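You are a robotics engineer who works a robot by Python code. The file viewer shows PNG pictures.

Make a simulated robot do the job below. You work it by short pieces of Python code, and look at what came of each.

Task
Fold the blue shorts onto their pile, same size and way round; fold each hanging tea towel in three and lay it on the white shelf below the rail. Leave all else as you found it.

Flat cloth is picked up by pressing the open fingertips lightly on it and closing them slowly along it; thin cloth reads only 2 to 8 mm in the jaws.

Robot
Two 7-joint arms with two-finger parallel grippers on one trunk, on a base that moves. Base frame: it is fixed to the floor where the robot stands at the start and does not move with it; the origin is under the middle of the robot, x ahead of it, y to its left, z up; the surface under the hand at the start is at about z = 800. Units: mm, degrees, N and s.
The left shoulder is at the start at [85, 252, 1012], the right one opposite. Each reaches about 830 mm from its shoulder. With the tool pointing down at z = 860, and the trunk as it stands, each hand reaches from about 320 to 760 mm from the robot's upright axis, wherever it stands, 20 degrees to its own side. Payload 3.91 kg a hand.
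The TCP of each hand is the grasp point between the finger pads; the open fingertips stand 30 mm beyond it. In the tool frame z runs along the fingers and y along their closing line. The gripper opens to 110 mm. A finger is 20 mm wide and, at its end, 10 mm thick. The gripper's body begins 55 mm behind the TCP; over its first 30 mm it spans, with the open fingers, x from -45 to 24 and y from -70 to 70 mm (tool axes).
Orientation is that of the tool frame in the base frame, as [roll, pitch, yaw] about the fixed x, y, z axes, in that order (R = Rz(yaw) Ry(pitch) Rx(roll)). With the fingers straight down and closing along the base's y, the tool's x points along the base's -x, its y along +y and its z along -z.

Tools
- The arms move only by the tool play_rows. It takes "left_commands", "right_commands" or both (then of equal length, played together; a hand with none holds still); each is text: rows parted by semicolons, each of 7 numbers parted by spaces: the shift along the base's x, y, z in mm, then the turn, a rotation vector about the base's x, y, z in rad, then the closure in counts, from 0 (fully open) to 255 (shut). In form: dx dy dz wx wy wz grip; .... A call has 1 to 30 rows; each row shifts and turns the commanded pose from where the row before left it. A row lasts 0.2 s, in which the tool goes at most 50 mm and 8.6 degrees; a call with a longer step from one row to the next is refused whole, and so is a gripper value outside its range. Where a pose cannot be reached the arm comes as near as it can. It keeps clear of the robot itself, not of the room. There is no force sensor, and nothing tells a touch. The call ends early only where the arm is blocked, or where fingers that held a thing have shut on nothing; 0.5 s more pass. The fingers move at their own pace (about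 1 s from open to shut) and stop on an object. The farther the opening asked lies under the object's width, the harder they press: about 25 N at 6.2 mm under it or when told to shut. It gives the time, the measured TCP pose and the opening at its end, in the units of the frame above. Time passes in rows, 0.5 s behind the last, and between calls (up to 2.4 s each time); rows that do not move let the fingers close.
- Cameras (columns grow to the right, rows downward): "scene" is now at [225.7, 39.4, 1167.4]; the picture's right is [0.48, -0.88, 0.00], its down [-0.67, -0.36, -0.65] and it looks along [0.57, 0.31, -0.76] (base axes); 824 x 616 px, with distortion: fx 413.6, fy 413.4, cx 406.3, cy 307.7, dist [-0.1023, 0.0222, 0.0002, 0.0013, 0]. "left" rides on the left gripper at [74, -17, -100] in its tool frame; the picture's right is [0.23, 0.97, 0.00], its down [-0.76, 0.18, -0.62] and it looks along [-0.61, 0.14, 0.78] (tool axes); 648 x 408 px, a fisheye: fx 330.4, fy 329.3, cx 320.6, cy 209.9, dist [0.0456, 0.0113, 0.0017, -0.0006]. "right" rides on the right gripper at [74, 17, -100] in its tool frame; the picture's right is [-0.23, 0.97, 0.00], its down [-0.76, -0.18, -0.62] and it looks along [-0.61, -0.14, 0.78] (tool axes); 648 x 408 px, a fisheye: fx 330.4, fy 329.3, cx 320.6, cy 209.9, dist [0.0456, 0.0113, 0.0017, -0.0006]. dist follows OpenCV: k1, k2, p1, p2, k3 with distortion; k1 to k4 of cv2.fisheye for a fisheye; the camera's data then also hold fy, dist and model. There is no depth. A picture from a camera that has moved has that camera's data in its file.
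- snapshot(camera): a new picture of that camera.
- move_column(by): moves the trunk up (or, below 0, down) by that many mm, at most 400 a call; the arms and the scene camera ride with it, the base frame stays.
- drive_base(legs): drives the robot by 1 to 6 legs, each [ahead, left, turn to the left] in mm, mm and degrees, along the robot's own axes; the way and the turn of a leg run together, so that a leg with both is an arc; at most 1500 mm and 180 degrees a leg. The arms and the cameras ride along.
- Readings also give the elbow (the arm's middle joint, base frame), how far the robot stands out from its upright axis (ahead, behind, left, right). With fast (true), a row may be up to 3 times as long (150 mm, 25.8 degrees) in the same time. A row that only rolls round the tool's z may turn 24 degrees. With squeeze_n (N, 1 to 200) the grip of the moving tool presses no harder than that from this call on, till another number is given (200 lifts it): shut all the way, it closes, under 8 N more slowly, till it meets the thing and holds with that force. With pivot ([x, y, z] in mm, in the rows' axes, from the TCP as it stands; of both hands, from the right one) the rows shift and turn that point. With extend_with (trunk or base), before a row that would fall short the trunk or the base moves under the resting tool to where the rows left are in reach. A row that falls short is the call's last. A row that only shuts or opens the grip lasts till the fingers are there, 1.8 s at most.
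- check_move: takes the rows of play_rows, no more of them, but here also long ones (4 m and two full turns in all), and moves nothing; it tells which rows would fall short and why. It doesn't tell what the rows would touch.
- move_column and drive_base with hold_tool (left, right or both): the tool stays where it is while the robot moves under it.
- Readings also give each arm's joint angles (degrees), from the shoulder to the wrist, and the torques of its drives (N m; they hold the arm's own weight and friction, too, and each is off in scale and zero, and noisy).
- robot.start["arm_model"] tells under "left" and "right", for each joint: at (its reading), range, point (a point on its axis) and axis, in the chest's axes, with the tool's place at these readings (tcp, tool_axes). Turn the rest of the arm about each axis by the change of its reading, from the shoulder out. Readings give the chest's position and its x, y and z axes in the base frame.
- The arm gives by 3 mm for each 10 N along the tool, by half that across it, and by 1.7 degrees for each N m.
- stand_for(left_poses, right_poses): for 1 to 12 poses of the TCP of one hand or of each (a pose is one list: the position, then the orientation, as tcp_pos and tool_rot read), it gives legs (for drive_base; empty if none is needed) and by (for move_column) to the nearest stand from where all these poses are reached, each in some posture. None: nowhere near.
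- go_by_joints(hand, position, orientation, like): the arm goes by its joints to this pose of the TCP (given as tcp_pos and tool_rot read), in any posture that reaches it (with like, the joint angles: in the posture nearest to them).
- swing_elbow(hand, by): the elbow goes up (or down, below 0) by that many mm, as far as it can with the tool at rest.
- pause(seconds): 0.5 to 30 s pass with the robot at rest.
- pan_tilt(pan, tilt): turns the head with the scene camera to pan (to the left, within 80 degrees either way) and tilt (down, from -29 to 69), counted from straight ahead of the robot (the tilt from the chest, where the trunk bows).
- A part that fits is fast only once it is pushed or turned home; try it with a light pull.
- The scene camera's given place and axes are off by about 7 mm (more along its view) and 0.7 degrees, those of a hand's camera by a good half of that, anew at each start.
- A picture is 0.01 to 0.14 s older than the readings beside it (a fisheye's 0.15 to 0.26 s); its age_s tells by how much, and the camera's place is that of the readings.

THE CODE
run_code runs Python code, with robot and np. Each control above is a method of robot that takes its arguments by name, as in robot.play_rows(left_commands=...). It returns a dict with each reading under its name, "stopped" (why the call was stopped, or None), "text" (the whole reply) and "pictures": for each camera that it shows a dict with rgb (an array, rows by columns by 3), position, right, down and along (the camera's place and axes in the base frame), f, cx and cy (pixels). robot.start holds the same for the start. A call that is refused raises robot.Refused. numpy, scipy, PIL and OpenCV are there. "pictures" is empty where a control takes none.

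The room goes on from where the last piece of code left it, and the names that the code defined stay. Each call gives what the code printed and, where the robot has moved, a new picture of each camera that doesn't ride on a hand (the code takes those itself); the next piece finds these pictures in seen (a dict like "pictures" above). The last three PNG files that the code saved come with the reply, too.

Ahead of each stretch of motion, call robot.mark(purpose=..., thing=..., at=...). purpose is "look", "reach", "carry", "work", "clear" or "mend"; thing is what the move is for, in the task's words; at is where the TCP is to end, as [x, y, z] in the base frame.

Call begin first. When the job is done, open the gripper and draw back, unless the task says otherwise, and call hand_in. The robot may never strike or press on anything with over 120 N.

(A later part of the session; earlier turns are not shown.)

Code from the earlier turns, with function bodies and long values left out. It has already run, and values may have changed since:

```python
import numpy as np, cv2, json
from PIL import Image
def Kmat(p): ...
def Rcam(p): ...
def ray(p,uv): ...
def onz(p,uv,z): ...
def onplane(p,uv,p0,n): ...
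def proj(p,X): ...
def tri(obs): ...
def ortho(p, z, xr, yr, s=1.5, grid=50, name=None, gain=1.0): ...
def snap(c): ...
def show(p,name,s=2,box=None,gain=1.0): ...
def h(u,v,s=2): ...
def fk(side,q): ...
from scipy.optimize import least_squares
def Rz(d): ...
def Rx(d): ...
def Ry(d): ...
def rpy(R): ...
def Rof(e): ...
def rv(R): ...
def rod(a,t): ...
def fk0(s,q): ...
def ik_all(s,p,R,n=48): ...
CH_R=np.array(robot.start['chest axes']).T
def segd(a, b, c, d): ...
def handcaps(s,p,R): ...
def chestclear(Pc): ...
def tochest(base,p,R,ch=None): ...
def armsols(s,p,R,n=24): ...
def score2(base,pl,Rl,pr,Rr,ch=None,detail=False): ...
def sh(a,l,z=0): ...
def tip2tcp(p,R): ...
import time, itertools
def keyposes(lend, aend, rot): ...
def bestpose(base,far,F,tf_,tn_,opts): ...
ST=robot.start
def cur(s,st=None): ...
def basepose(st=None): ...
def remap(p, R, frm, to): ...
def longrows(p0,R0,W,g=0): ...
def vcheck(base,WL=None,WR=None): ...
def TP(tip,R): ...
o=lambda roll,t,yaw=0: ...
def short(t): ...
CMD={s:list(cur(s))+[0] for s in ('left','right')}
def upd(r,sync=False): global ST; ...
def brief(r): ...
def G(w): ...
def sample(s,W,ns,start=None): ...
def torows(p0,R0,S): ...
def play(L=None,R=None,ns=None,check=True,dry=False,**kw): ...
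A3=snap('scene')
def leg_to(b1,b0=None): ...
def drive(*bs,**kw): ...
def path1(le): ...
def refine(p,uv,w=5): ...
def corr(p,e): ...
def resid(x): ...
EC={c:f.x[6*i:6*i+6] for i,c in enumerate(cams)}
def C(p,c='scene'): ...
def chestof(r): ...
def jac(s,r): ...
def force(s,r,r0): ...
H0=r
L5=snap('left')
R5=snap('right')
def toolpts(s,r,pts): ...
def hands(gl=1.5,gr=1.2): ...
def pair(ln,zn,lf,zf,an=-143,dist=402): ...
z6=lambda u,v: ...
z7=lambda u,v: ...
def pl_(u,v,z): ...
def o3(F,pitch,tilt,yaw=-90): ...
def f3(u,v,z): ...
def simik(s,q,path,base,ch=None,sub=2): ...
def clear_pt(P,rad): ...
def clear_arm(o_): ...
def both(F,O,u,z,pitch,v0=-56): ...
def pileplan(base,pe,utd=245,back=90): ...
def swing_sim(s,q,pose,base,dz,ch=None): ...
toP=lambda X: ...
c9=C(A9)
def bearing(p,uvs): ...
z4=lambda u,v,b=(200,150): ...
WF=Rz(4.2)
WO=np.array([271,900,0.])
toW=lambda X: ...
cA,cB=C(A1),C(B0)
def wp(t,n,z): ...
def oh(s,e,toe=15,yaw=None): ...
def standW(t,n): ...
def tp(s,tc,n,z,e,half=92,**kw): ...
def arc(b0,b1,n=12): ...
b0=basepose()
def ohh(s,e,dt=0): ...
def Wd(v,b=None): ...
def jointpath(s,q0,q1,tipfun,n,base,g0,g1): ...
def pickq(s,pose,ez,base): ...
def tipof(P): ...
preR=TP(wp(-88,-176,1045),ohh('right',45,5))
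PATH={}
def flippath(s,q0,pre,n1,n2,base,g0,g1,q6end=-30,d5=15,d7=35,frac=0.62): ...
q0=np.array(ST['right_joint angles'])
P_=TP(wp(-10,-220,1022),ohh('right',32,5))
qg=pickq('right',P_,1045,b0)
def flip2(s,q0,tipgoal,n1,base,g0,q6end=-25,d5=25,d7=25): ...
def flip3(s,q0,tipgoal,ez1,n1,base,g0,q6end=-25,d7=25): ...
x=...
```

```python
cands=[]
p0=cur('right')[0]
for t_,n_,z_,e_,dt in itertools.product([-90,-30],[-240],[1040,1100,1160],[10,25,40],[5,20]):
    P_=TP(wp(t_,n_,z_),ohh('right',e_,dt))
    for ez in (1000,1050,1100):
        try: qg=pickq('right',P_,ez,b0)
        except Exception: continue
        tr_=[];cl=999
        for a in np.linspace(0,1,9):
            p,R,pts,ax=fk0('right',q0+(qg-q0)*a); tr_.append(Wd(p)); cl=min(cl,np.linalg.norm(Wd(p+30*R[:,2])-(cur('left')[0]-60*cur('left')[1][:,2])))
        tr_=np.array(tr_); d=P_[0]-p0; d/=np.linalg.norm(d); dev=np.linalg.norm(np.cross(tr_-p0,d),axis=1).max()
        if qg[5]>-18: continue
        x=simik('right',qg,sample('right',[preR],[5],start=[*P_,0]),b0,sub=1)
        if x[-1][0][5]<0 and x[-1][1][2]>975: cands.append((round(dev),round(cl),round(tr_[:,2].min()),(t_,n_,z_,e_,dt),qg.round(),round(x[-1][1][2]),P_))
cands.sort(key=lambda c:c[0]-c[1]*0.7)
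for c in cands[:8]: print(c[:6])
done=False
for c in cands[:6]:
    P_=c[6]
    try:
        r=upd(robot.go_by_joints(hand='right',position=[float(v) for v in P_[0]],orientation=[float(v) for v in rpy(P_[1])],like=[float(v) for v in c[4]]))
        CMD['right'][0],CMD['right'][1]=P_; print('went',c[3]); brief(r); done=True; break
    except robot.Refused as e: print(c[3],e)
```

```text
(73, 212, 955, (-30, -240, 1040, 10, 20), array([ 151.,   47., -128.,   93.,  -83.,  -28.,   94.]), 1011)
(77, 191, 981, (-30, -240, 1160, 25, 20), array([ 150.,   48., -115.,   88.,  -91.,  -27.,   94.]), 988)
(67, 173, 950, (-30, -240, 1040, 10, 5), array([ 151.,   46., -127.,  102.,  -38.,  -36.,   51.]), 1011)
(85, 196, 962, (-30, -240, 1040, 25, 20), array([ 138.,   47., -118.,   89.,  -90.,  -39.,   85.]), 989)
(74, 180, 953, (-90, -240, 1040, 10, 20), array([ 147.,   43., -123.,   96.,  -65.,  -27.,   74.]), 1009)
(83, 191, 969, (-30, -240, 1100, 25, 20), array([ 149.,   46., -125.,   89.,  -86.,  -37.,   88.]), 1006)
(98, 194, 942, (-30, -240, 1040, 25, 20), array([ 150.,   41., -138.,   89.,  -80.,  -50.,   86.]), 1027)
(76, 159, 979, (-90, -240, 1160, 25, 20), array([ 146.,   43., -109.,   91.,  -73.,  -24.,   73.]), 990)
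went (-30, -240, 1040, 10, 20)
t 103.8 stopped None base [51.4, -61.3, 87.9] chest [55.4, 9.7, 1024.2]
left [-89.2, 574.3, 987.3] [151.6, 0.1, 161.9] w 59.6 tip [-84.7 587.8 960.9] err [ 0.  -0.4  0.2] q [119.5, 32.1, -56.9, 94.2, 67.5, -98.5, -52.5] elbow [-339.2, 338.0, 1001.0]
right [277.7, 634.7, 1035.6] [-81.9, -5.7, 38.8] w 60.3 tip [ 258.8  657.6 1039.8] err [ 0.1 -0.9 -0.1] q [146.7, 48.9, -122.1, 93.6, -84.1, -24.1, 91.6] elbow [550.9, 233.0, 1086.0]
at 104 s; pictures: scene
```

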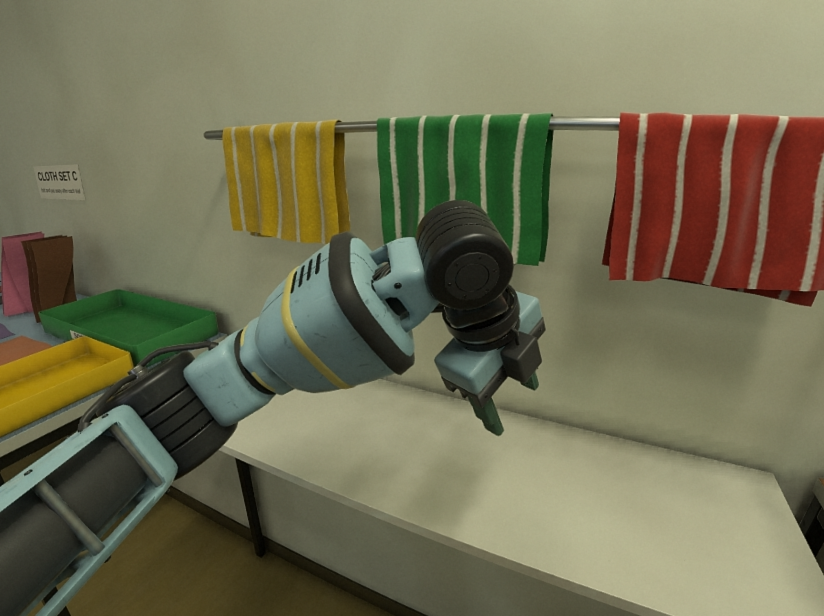

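```python
def playS(S,check=True,**kw):
    a={}
    for s in S:
        a[s+'_commands'],mx=torows(*CMD[s][:2],S[s])
        if mx[0]>50 or mx[1]>8.6: print(s,'max step',np.round(mx,1)); return None
    t=robot.check_move(**a)['text']
    if 'every row is in reach' not in t: print('CHECK:',t); return None
    r=upd(robot.play_rows(**a,**kw))
    for s in S: CMD[s]=list(S[s][-1])
    brief(r)
    if r['stopped']: upd(r,True)
    return r
SR=sample('right',[preR+(G(44),)],[26])
x=simik('right',ST['right_joint angles'],SR,b0); print(x[-1][0].round(),min(t[1][2] for t in x))
r=upd(robot.pan_tilt(pan=0,tilt=22))
r=playS({'left':PATH['left'],'right':SR})
if r:
    T1=snap('scene'); show(T1,'s.png',gain=1.2); L24,R24=hands(1.4,1.3)
```

```text
[ 125.   24. -113.   64.  -76.  -62.   66.] 1000.018220251826
t 111.0 stopped None base [51.4, -61.4, 87.9] chest [55.4, 9.6, 1024.2]
left [8.9, 682.5, 1009.3] [45.6, -7.4, 177.2] w 44.8 tip [  12.6  703.8 1030.1] err [-0.1 -0.8  0.2] q [114.1, 16.7, -96.4, 70.0, -62.9, -70.8, 30.6] elbow [-249.0, 360.1, 947.0]
right [208.2, 698.1, 1025.1] [-46.7, -14.1, 18.8] w 45.5 tip [ 196.4  717.2 1045.1] err [ 0.4 -0.8  0. ] q [124.8, 24.0, -112.5, 64.4, -76.2, -62.1, 66.1] elbow [431.0, 326.0, 1000.1]
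["left joints allow a turn about the tool's z of: [220.0, -140.0]", "right joints allow a turn about the tool's z of: [100.0, -240.0]"]
at 111 s; pictures: scene, s.png, l.png, r.png
```

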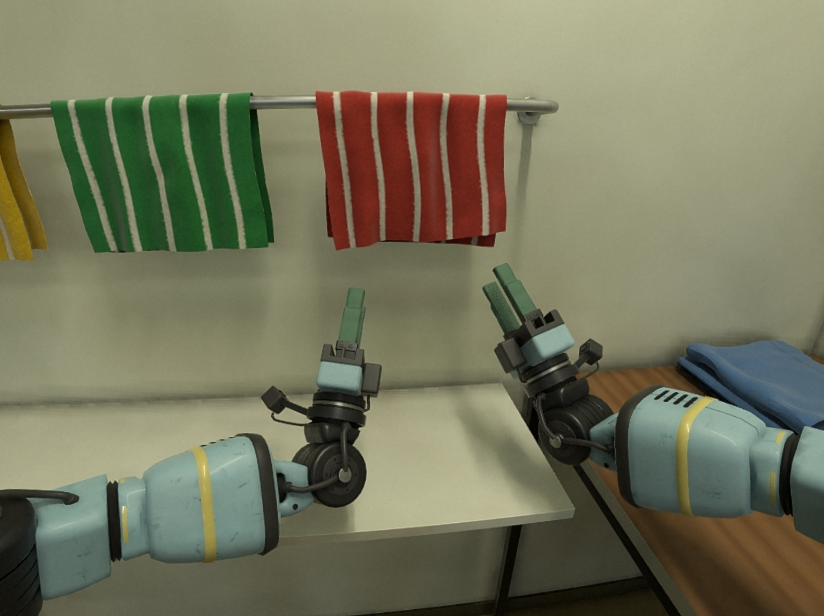

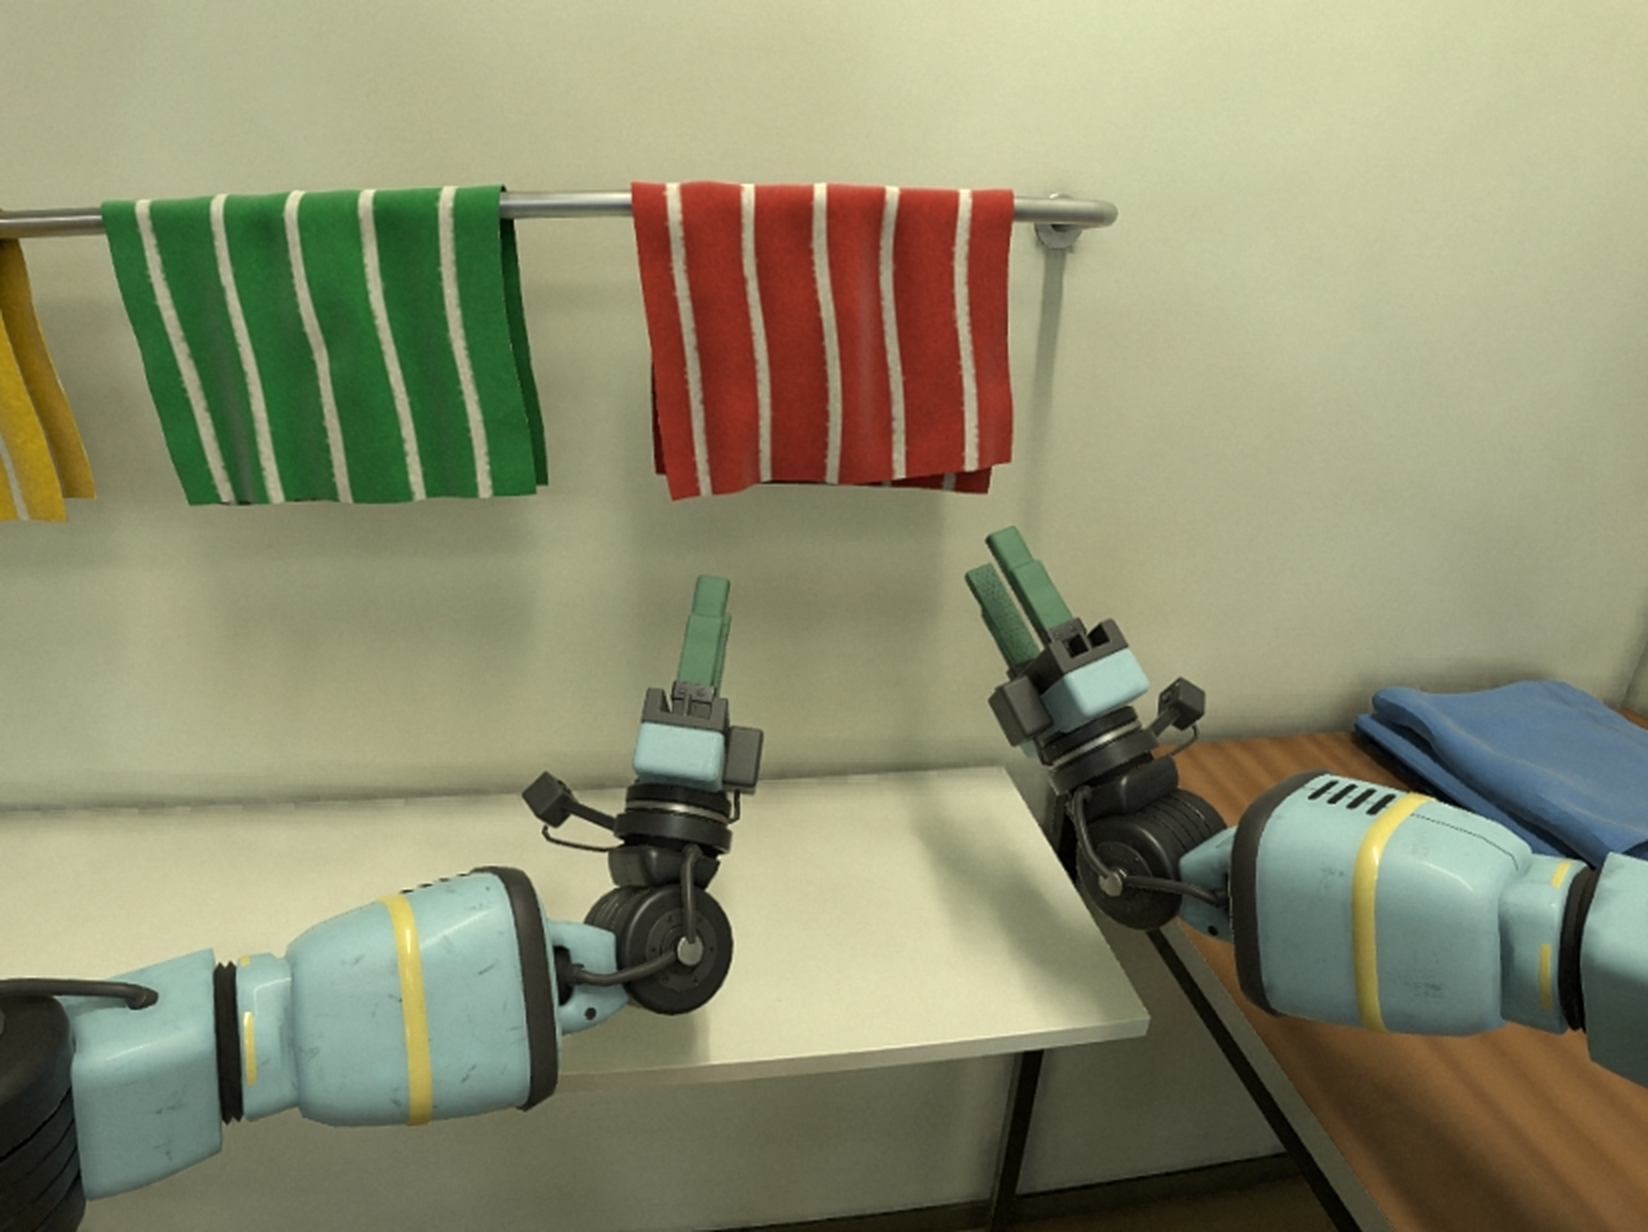

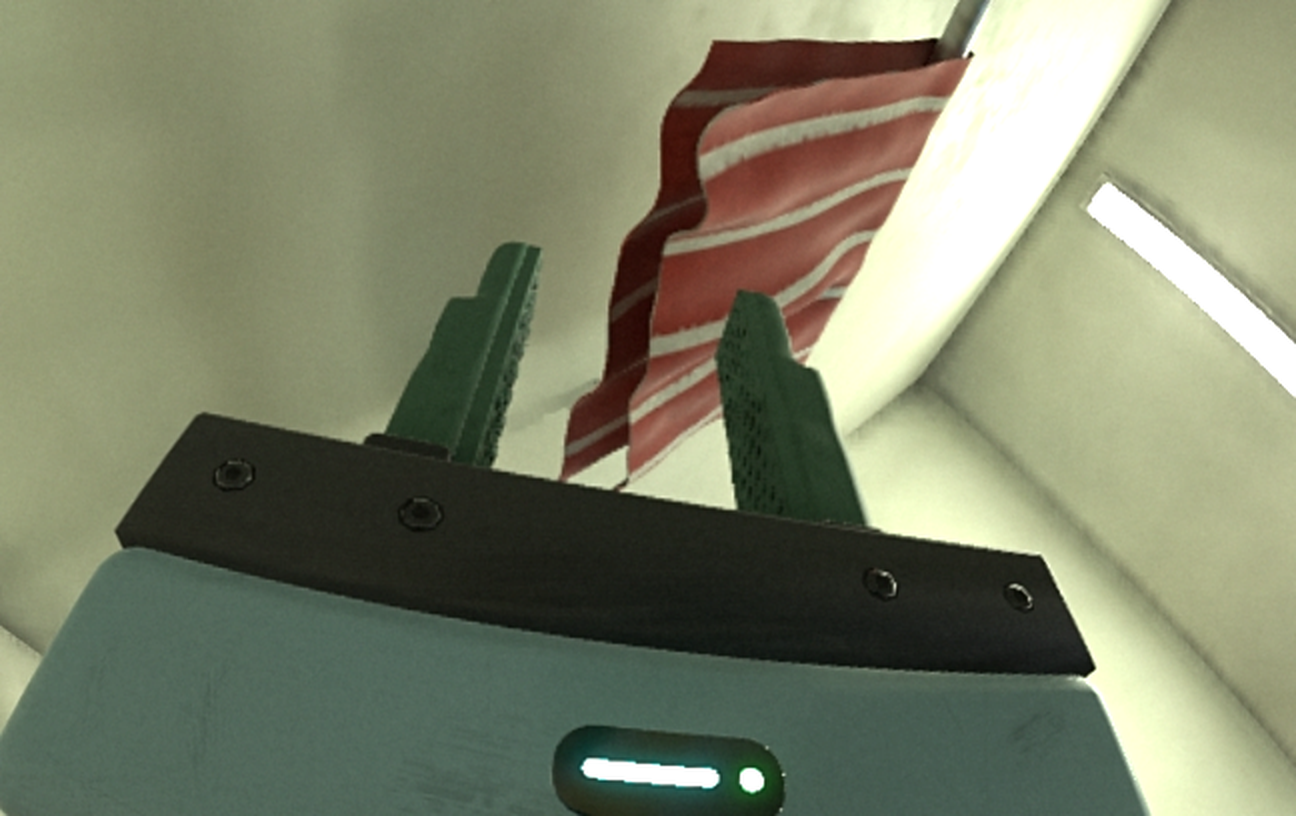

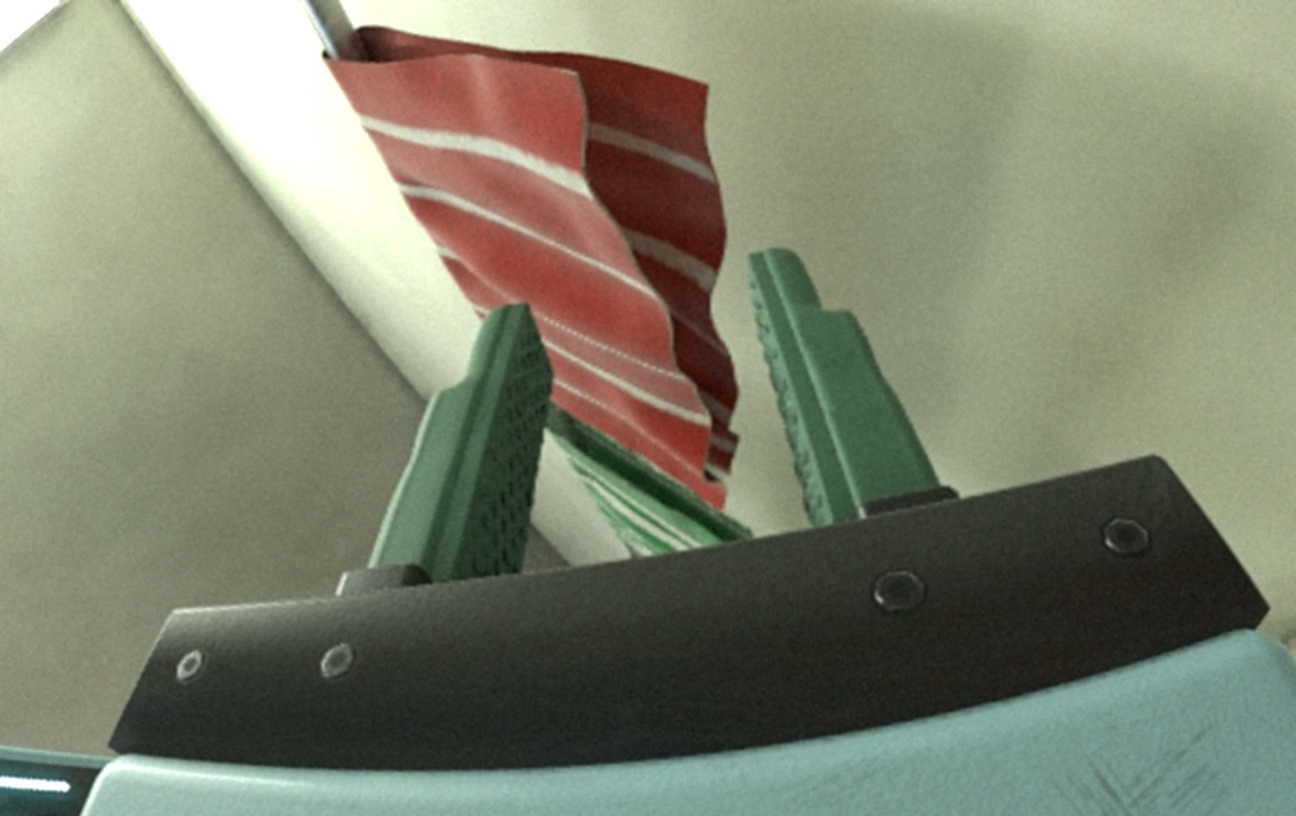

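```python
toW1=lambda X:((np.array(X)-WO)@WF).round(1)
cT=C(T1); cl=C(L24,'left'); cr=C(R24,'right')
for nm,obs in [('front L',[(cT,h(673,500)),(cl,h(748,101))]),('front s1',[(cT,h(704,495)),(cl,h(699,165))]),('front s2',[(cT,h(765,481)),(cl,h(666,243)),(cr,h(708,420))]),
 ('front s3',[(cT,h(833,484)),(cl,h(651,347)),(cr,h(680,375))]),('front s4',[(cT,h(899,479)),(cl,h(631,418)),(cr,h(655,297))]),('front s5',[(cT,h(971,470)),(cr,h(585,183))]),('front R',[(cT,h(1011,462)),(cr,h(578,72))]),
 ('back L',[(cT,h(657,473)),(cl,h(713,41))]),('back s2',[(cl,h(640,228)),(cr,h(730,420))]),('back s4',[(cl,h(585,393)),(cr,h(715,283))]),('back s5',[(cT,h(948,491)),(cr,h(715,177)),(cl,h(565,452))]),('back R',[(cT,h(988,493)),(cr,h(709,84)),(cl,h(560,482))])]:
    X,e=tri(obs); print(nm,toW1(X),e)
print('back s1 at z 1092',toW1(onz(cl,[h(675,100),h(662,140),h(660,190)],1092)))
for s,c,px,spx in [('left',cl,[(741,291),(716,355)],[(697,577),(730,577)]),('right',cr,[(526,304),(553,372)],[(1014,526),(985,540)])]:
    w=ST[s+'_gripper_width']/2; sg=1 if s=='left' else -1
    Xs=toolpts(s,ST,[(10,sg*w,30),(-10,sg*w,30)])
    print(s,'told',toW1(Xs).tolist(),'hand px',(proj(c,Xs)*2+.5).round().tolist(),px,'scene px',(proj(cT,toolpts(s,ST,[(10,sg*(w+8),30),(-10,sg*(w+8),30)]))*2+.5).round().tolist(),spx)
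    Xs=toolpts(s,ST,[(10,-sg*w,30)]); print('  lower',toW1(Xs),(proj(c,Xs)*2+.5).round())
print('shelf',toW1(tri([(cT,h(1149,1019)),(cA,h(877,1037)),(C(A3),[225,429])])[0]),toW1(tri([(cT,h(1004,767)),(cA,h(785,830)),(c9,h(103,957))])[0]))
```

```text
front L [-302.6 -148.3 1083.3] [6.4, 6.4]
front s1 [-279.6 -139.4 1083.4] [3.9, 3.9]
front s2 [-240.  -130.3 1090.2] [6.3, 6.2, 1.7]
front s3 [-193.8 -137.6 1090.5] [7.2, 7.2, 1.4]
front s4 [-147.9 -136.6 1093.2] [7.4, 7.4, 2.1]
front s5 [ -92.9 -144.7 1096.5] [0.5, 0.5]
front R [ -62.1 -133.8 1098.8] [1.8, 1.8]
back L [-312.1 -122.5 1095. ] [3.8, 3.8]
back s2 [-249.7 -122.3 1084.8] [1.0, 1.0]
back s4 [-159.4 -115.3 1084.6] [1.0, 1.0]
back s5 [-106.6 -113.5 1079.1] [8.1, 3.0, 8.5]
back R [ -76.1 -111.5 1078.8] [9.6, 4.0, 11.0]
back s1 at z 1092 [[-294.1 -118.  1092. ]
 [-279.3 -117.1 1092. ]
 [-262.7 -121.8 1092. ]]
left told [[-281.7, -191.4, 1047.3], [-262.1, -193.8, 1044.7]] hand px [[748.0, 307.0], [722.0, 377.0]] [(741, 291), (716, 355)] scene px [[695.0, 562.0], [726.0, 566.0]] [(697, 577), (730, 577)]
  lower [[-282.  -159.8 1015.5]] [[552. 267.]]
right told [[-78.4, -190.6, 1063.5], [-97.1, -195.5, 1058.7]] hand px [[529.0, 301.0], [557.0, 376.0]] [(526, 304), (553, 372)] scene px [[1011.0, 529.0], [985.0, 540.0]] [(1014, 526), (985, 540)]
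  lower [[ -78.4 -158.3 1031.4]] [[742. 256.]]
shelf [   5.7 -330.8  770.4] [ -1.2 -26.6 775. ]
at 111 s; pictures: none, as the robot has not moved
```

```python
def calib_hand(s,items):
    def f(e):
        r=[]
        for p,st,pts,px in items: r+=list(((proj(corr(p,e),toolpts(s,st,pts))-np.array([h(*u) for u in px]))/1.5).ravel())
        return np.r_[r,e/[2.5,2.5,4,.3,.3,.3]]
    f_=least_squares(f,np.zeros(6)); print(s,f_.x.round(2),(f_.fun[:-6]*1.5).round(1)); return f_.x
EC['left']=calib_hand('left',[(L5,H0,[(10,-55,30),(10,55,30),(-10,55,30)],[(402,226),(866,321),(835,380)]),(L24,ST,[(10,22.4,30),(-10,22.4,30),(10,-22.4,30)],[(741,291),(716,355),(541,248)])])
EC['right']=calib_hand('right',[(R5,H0,[(10,-55,30),(-10,-55,30),(10,55,30),(-10,55,30)],[(393,336),(426,400),(898,230),(901,305)]),(R24,ST,[(10,-22.7,30),(-10,-22.7,30),(10,22.7,30)],[(526,304),(553,372),(749,254)])])
def fit_local(sp,lp,rp,st,OBS,tipobs):
    names=list(OBS); cs=C(sp)
    def cams(x):
        a=C(lp,'left'); b=C(rp,'right'); a['position']=a['position']+x[:3]; b['position']=b['position']+x[3:6]; return {'S':cs,'L':a,'R':b}
    def f(x):
        c=cams(x); X=x[6:].reshape(-1,3); r=list(x[:6]/6.)
        for j,n in enumerate(names):
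            for k_,uv in OBS[n].items():
                if k_=='P': r+=list((X[j]-uv)/5.)
                else: r+=list((proj(c[k_],X[j])[0]-h(*uv))/(1.0 if k_=='S' else 2.0))
        for i,s in enumerate(('left','right')):
            w=st[s+'_gripper_width']/2+8; sg=1 if s=='left' else -1
            r+=list(((proj(cs,toolpts(s,st,[(10,sg*w,30),(-10,sg*w,30)])+x[3*i:3*i+3])-np.array([h(*u) for u in tipobs[s]]))/1.0).ravel())
        return np.array(r)
    c=cams(np.zeros(6)); X0=[tri([(c[k_],h(*uv)) for k_,uv in OBS[n].items() if k_!='P'])[0] for n in names]
    f_=least_squares(f,np.r_[np.zeros(6),np.ravel(X0)],loss='soft_l1'); d={'left':f_.x[:3],'right':f_.x[3:6]}
    print('offsets (t,n,z)',{s:(v@WF).round(1) for s,v in d.items()},'rms',np.sqrt(np.mean(f_.fun**2)).round(2))
    X={n:f_.x[6+3*j:9+3*j] for j,n in enumerate(names)}
    for n in names: print(n,toW1(X[n]),' in left told',toW1(X[n]-d['left']),' in right told',toW1(X[n]-d['right']))
    return d,X,cams(f_.x)
OBS={'front L':{'S':(673,500),'L':(748,101),'P':wp(-298,-146,1080)},'front s1':{'S':(704,495),'L':(699,165),'P':wp(-274,-143,1082)},'front s2':{'S':(765,481),'L':(666,243),'R':(708,420)},
 'front s3':{'S':(833,484),'L':(651,347),'R':(680,375)},'front s4':{'S':(899,479),'L':(631,418),'R':(655,297)},'front s5':{'S':(971,470),'R':(585,183),'P':wp(-92,-145,1098)},'front R':{'S':(1011,462),'R':(578,72)},
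 'back L':{'S':(657,473),'L':(713,41),'P':wp(-310,-128,1096)},'back s5':{'S':(948,491),'R':(715,177),'L':(565,452)},'back R':{'S':(988,493),'R':(709,84),'L':(560,482),'P':wp(-70,-114,1073)}}
dH,XH,cc=fit_local(T1,L24,R24,ST,OBS,{'left':[(697,577),(730,577)],'right':[(1014,526),(985,540)]})
zb=XH['back L'][2]-3
print('back hem left (left told)',toW1(onz(cc['L'],[h(675,100),h(662,140),h(660,190)],zb)-dH['left']))
print('front hem left (left told)',toW1(onz(cc['L'],[h(720,112),h(700,150),h(707,210)],XH['front s1'][2])-dH['left']))
```

```text
left [ 1.81  3.72 -2.12  0.2   0.01 -0.17] [-1.1 -0.9 -0.5 -1.1 -0.5  2.1 -0.1 -1.3 -0.   2.1  2.3  0.1]
right [-0.97 -0.14 11.21  0.1   0.04 -0.04] [-0.7 -1.9  0.5  0.9 -0.7 -2.1 -1.   2.4  1.2 -1.8  2.   2.5 -1.3  0.4]
offsets (t,n,z) {'left': array([ 2.9, -3.4, -9.4]), 'right': array([ 1.6, -0.4,  1.8])} rms 0.72
front L [-299.  -150.6 1082.1]  in left told [-301.9 -147.2 1091.5]  in right told [-300.6 -150.2 1080.2]
front s1 [-274.9 -141.9 1081.7]  in left told [-277.8 -138.5 1091.1]  in right told [-276.5 -141.6 1079.9]
front s2 [-234.5 -132.6 1089.1]  in left told [-237.3 -129.2 1098.5]  in right told [-236.1 -132.2 1087.3]
front s3 [-188.2 -140.5 1088.6]  in left told [-191.  -137.2 1098. ]  in right told [-189.8 -140.2 1086.8]
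front s4 [-142.5 -140.3 1090.4]  in left told [-145.4 -136.9 1099.8]  in right told [-144.1 -139.9 1088.6]
front s5 [ -92.4 -145.7 1097.5]  in left told [ -95.2 -142.3 1106.9]  in right told [ -94.  -145.3 1095.7]
front R [ -62.2 -135.2 1099.5]  in left told [ -65.1 -131.8 1108.8]  in right told [ -63.8 -134.8 1097.6]
back L [-308.1 -124.2 1094. ]  in left told [-311.  -120.8 1103.4]  in right told [-309.7 -123.8 1092.2]
back s5 [-102.1 -118.4 1075.6]  in left told [-105. -115. 1085.]  in right told [-103.7 -118.  1073.8]
back R [ -71.6 -116.4 1073.6]  in left told [ -74.4 -113.  1083. ]  in right told [ -73.2 -116.  1071.7]
back hem left (left told) [[-287.2 -114.5 1100.4]
 [-271.5 -113.5 1100.4]
 [-253.9 -118.6 1100.4]]
front hem left (left told) [[-296.  -139.9 1091.1]
 [-281.4 -137.  1091.1]
 [-264.7 -146.4 1091.1]]
at 111 s; pictures: none, as the robot has not moved
```

```python
def tw(s,t,n,z,e,dt=0,g=None):
    P_=TP(wp(t,n,z),ohh(s,e,dt)); return P_ if g is None else P_+(g,)
Lw=[tw('left',-277,-148,1094,45,5),tw('left',-277,-141,1117,45,5),tw('left',-277,-134,1129,45,5)]
Rw=[tw('right',-89,-158,1098,45,5),tw('right',-89,-149,1117,45,5),tw('right',-89,-140,1132,45,5)]
robot.mark(purpose='reach',thing='front hem of the red tea towel',at=[float(v) for v in Lw[-1][0]])
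r=play(L=Lw,R=Rw,ns=[5,2,3])
if r: L25,R25=hands(1.2,1.1)
```

```text
t 113.3 stopped None base [51.4, -61.3, 87.9] chest [55.3, 9.6, 1024.8]
left [0.5, 724.5, 1107.9] [45.7, -7.3, 177.2] w 44.8 tip [   4.2  745.8 1128.7] err [-0.4 -0.4 -0.2] q [122.4, 14.5, -92.3, 61.6, -58.5, -59.5, 32.1] elbow [-236.2, 367.9, 997.0]
right [203.4, 733.8, 1111.7] [-46.7, -14.2, 18.8] w 45.5 tip [ 191.6  752.8 1131.6] err [-0.8 -0.9 -0.4] q [130.7, 19.1, -109.5, 53.5, -77.1, -52.5, 73.6] elbow [403.1, 335.1, 1035.1]
["left joints allow a turn about the tool's z of: [230.0, -140.0]", "right joints allow a turn about the tool's z of: [100.0, -250.0]"]
at 114 s; pictures: scene, l.png, r.png
```

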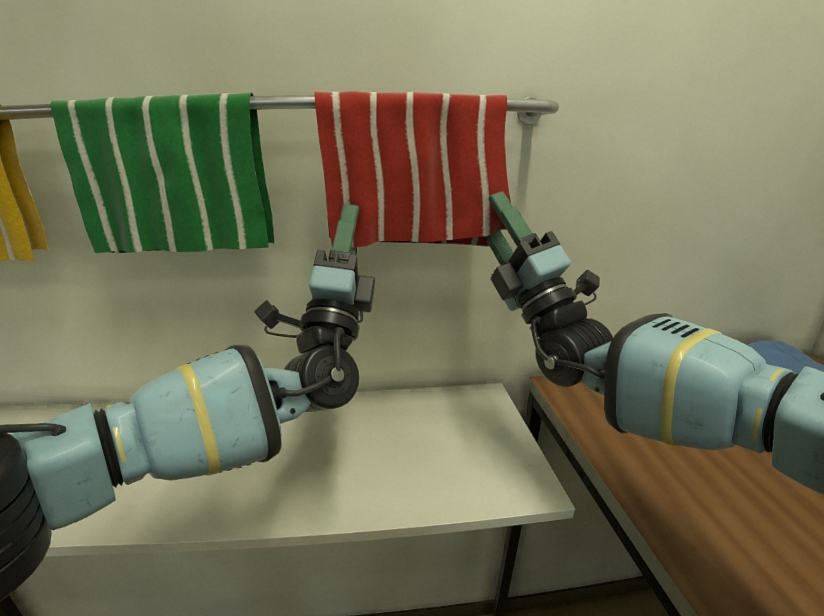

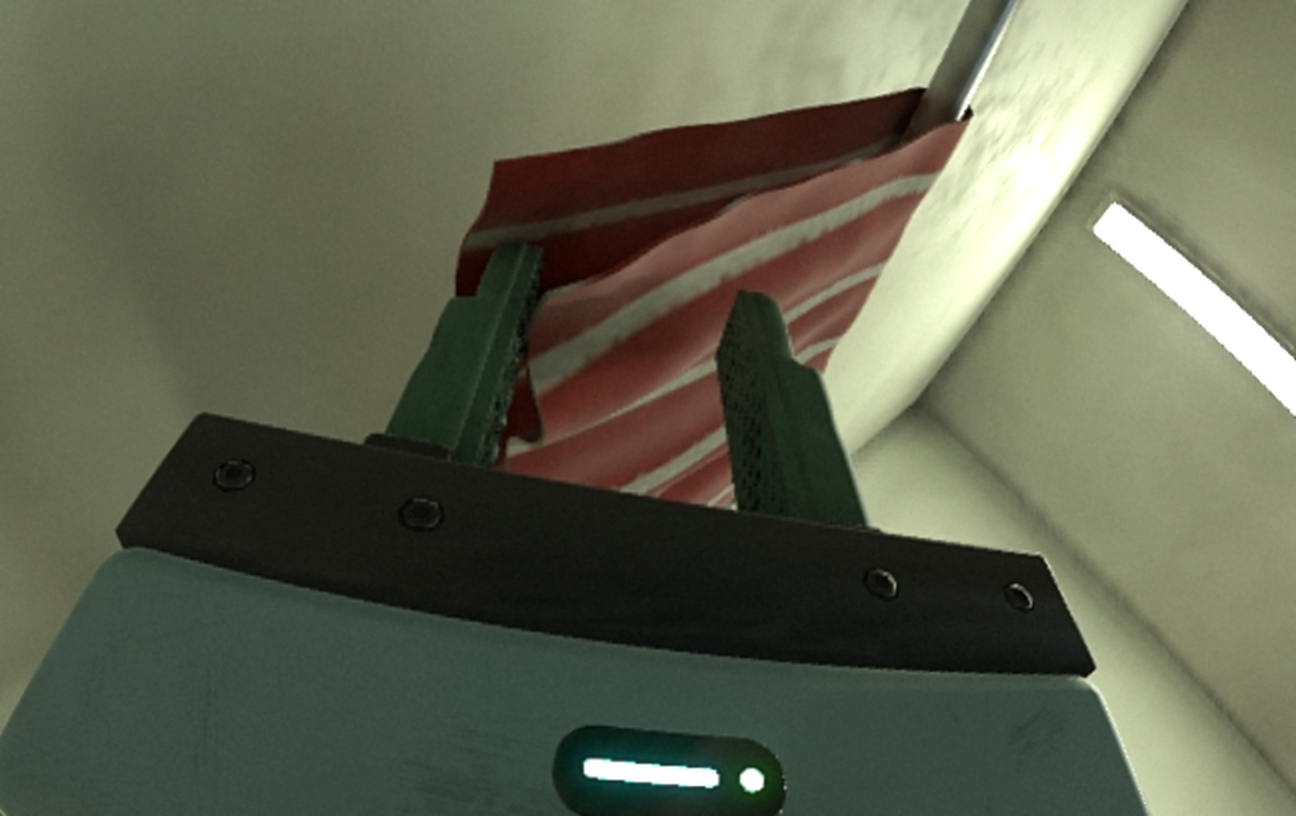

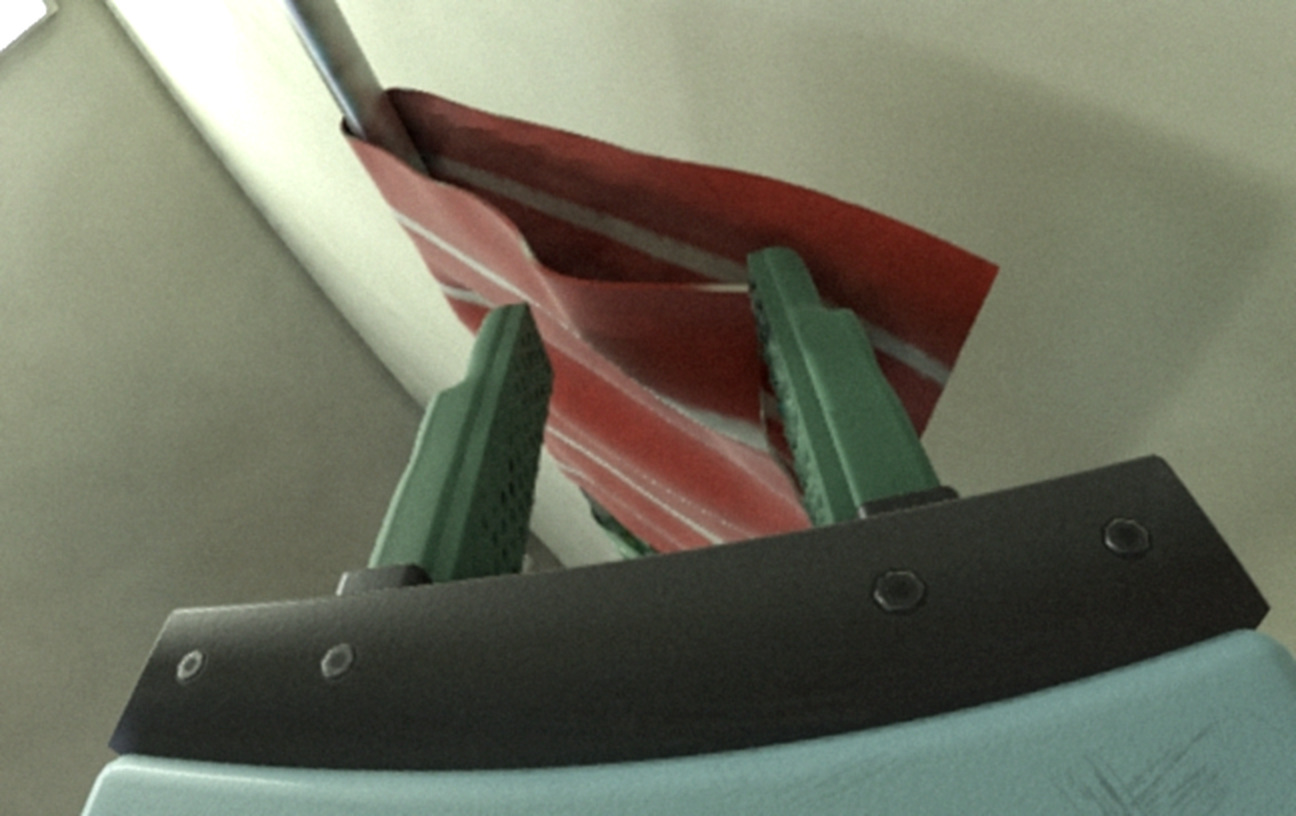

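```python
T2=snap('scene'); show(T2,'s.png',s=6,box=(300,150,560,290),gain=1.4)
def padov(p,s,name,box):
    c=C(p,s); w=ST[s+'_gripper_width']/2; sg=-1 if s=='left' else 1; S_=5
    im=cv2.resize(np.clip(p['rgb'][box[1]:box[3],box[0]:box[2]]*1.4,0,255).astype(np.uint8),None,fx=S_,fy=S_,interpolation=cv2.INTER_CUBIC)
    for z,col in ((30,(255,255,0)),(15,(0,255,255)),(0,(0,120,255)),(-15,(255,0,255))):
        uv=(proj(c,toolpts(s,ST,[(x,sg*w,z) for x in (-30,-10,10,30)]))-box[:2]+.5)*S_
        for u in uv: cv2.circle(im,tuple(int(v) for v in u),3,col,-1)
        cv2.polylines(im,[uv.astype(np.int32)],False,col,1)
    Image.fromarray(im).save(name)
padov(L25,'left','l.png',(200,60,440,260)); padov(R25,'right','r.png',(240,80,510,280))
```

```text
at 114 s; pictures: s.png, l.png, r.png
```

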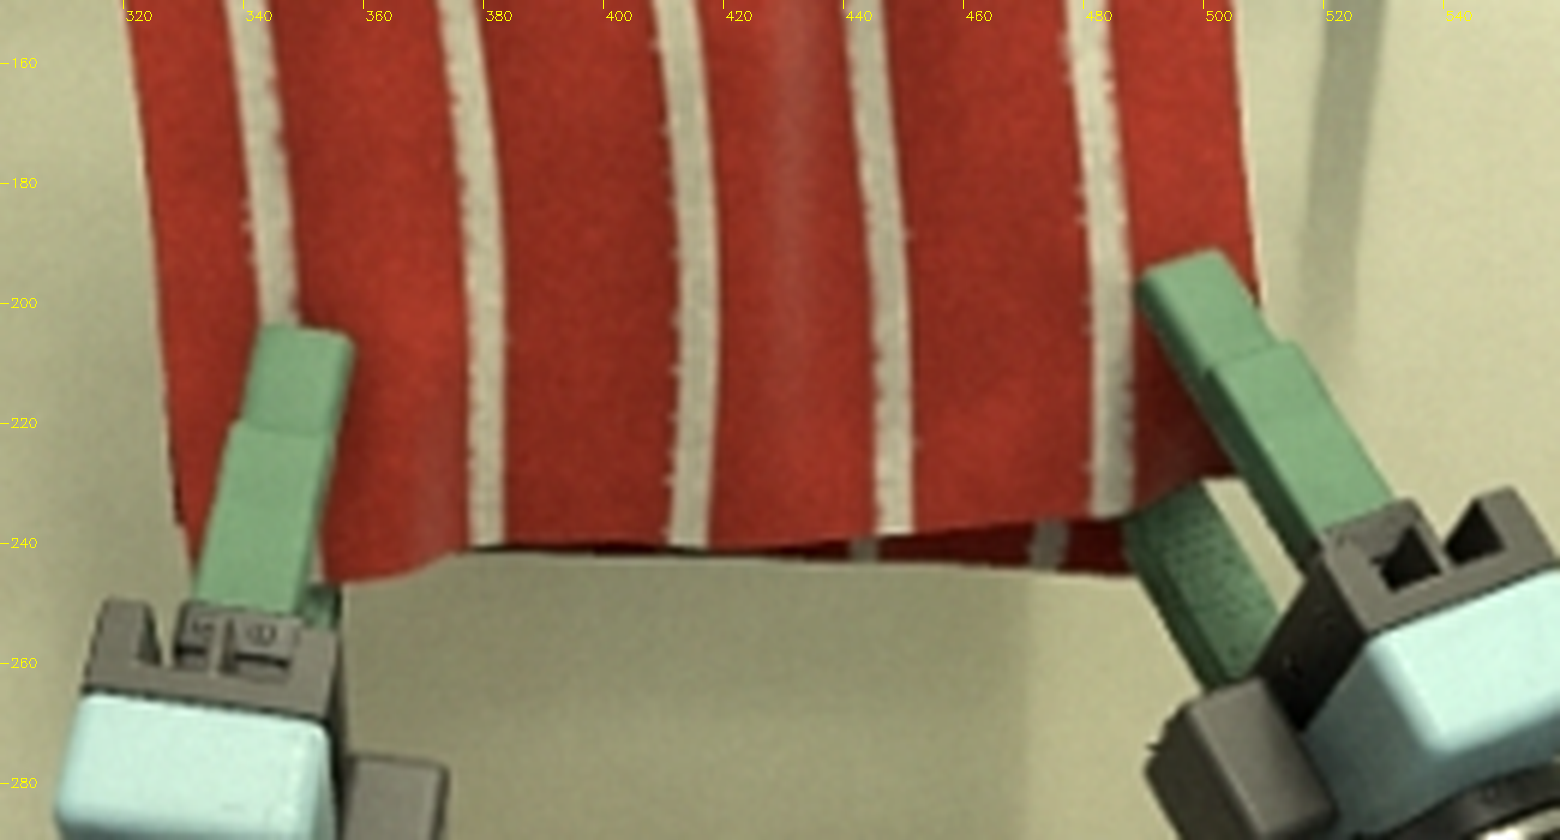

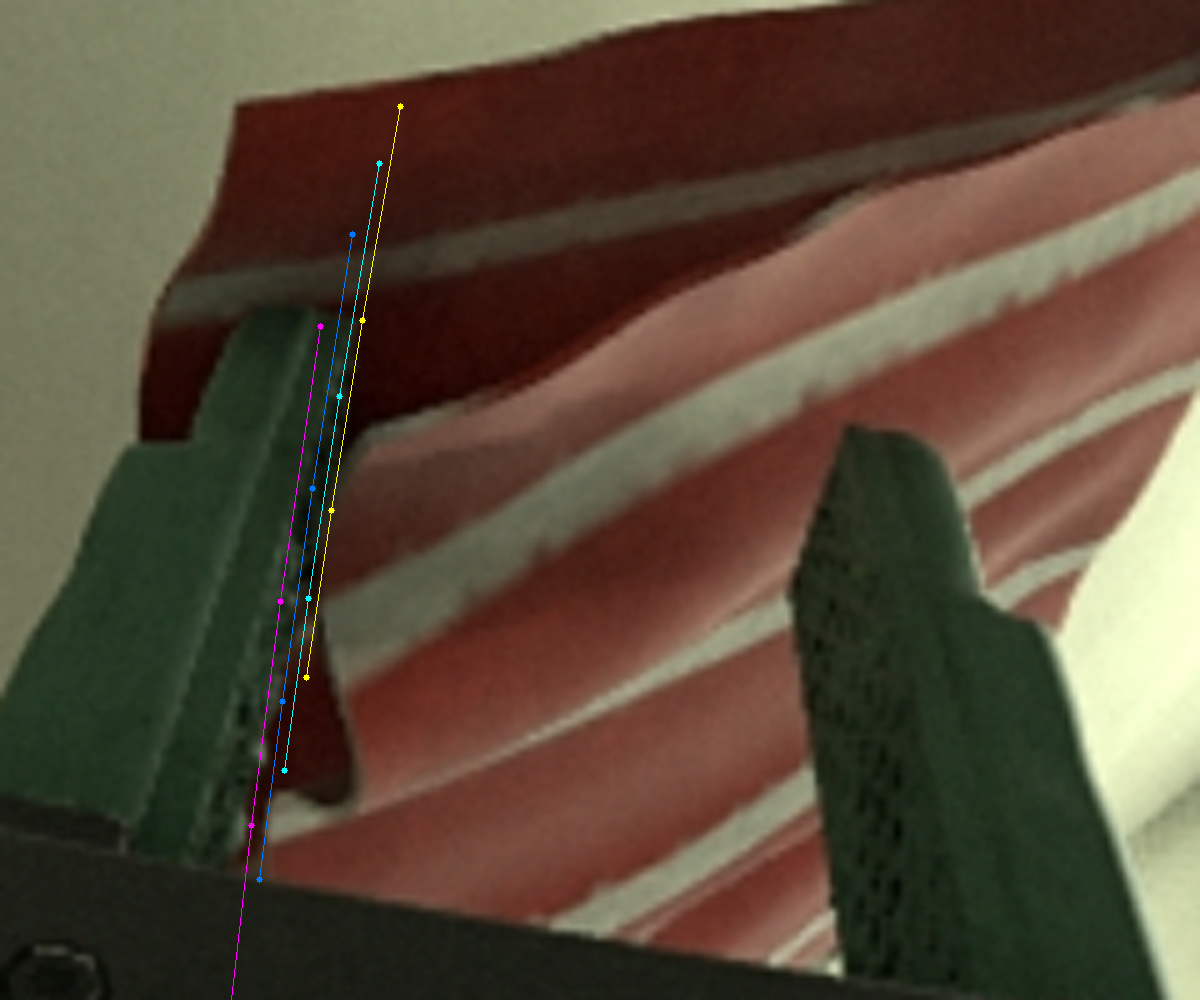

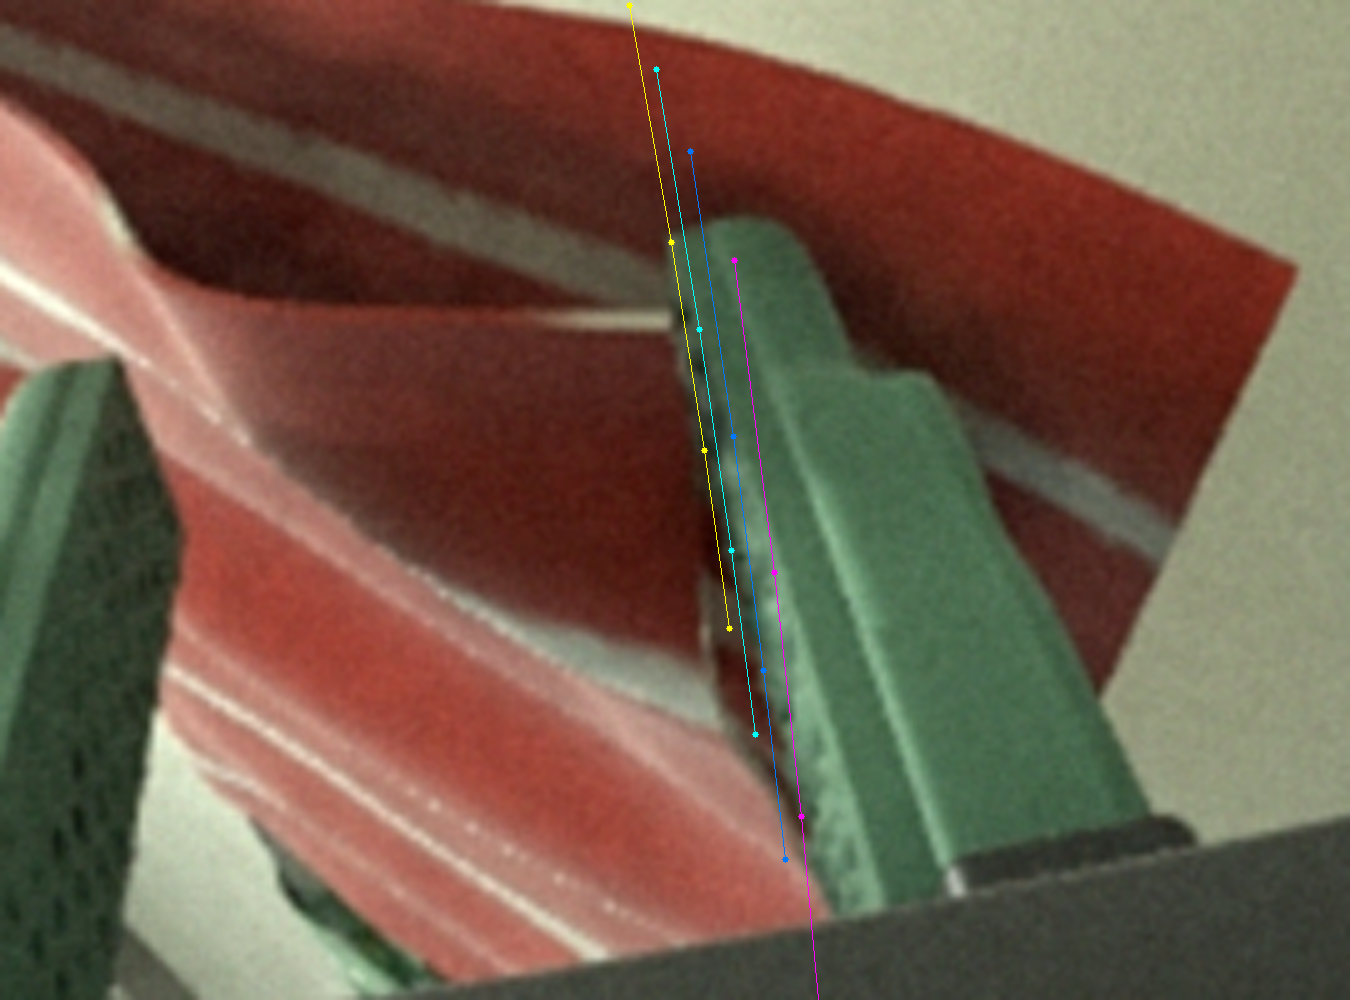

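```python
Lw=[tw('left',-276,-132,1127,45,5,G(44)),tw('left',-276,-121,1116,45,5,G(14)),tw('left',-276,-117,1112,45,5,255),tw('left',-276,-117,1112,45,5,255)]
Rw=[tw('right',-93,-133,1126,45,5,G(44)),tw('right',-94,-122,1115,45,5,G(14)),tw('right',-94,-118,1111,45,5,255),tw('right',-94,-118,1111,45,5,255)]
robot.mark(purpose='reach',thing='grip the front hem of the red tea towel',at=[float(v) for v in Lw[-1][0]])
r=play(L=Lw,R=Rw,ns=[2,3,1,1])
if r: L26,R26=hands(1.2,1.1); T3=snap('scene'); show(T3,'s.png',s=6,box=(300,150,560,290),gain=1.4)
```

```text
t 116.9 stopped None base [51.4, -61.3, 87.9] chest [55.4, 9.6, 1024.8]
left [0.2, 742.0, 1091.2] [45.5, -7.3, 177.1] w 1.9 tip [   4.   763.2 1112.1] err [-0.4  0.1  0.1] q [121.1, 11.1, -93.2, 53.3, -62.0, -58.5, 38.2] elbow [-217.0, 368.8, 989.1]
right [197.5, 756.6, 1090.9] [-46.9, -13.9, 18.6] w 1.9 tip [ 185.8  775.8 1110.8] err [-0.1  0.3 -0.2] q [127.2, 12.2, -110.6, 39.9, -80.4, -53.2, 81.1] elbow [364.8, 345.0, 1015.2]
["left joints allow a turn about the tool's z of: [230.0, -130.0]", "right joints allow a turn about the tool's z of: [90.0, -260.0]"]
at 117 s; pictures: scene, l.png, r.png, s.png
```

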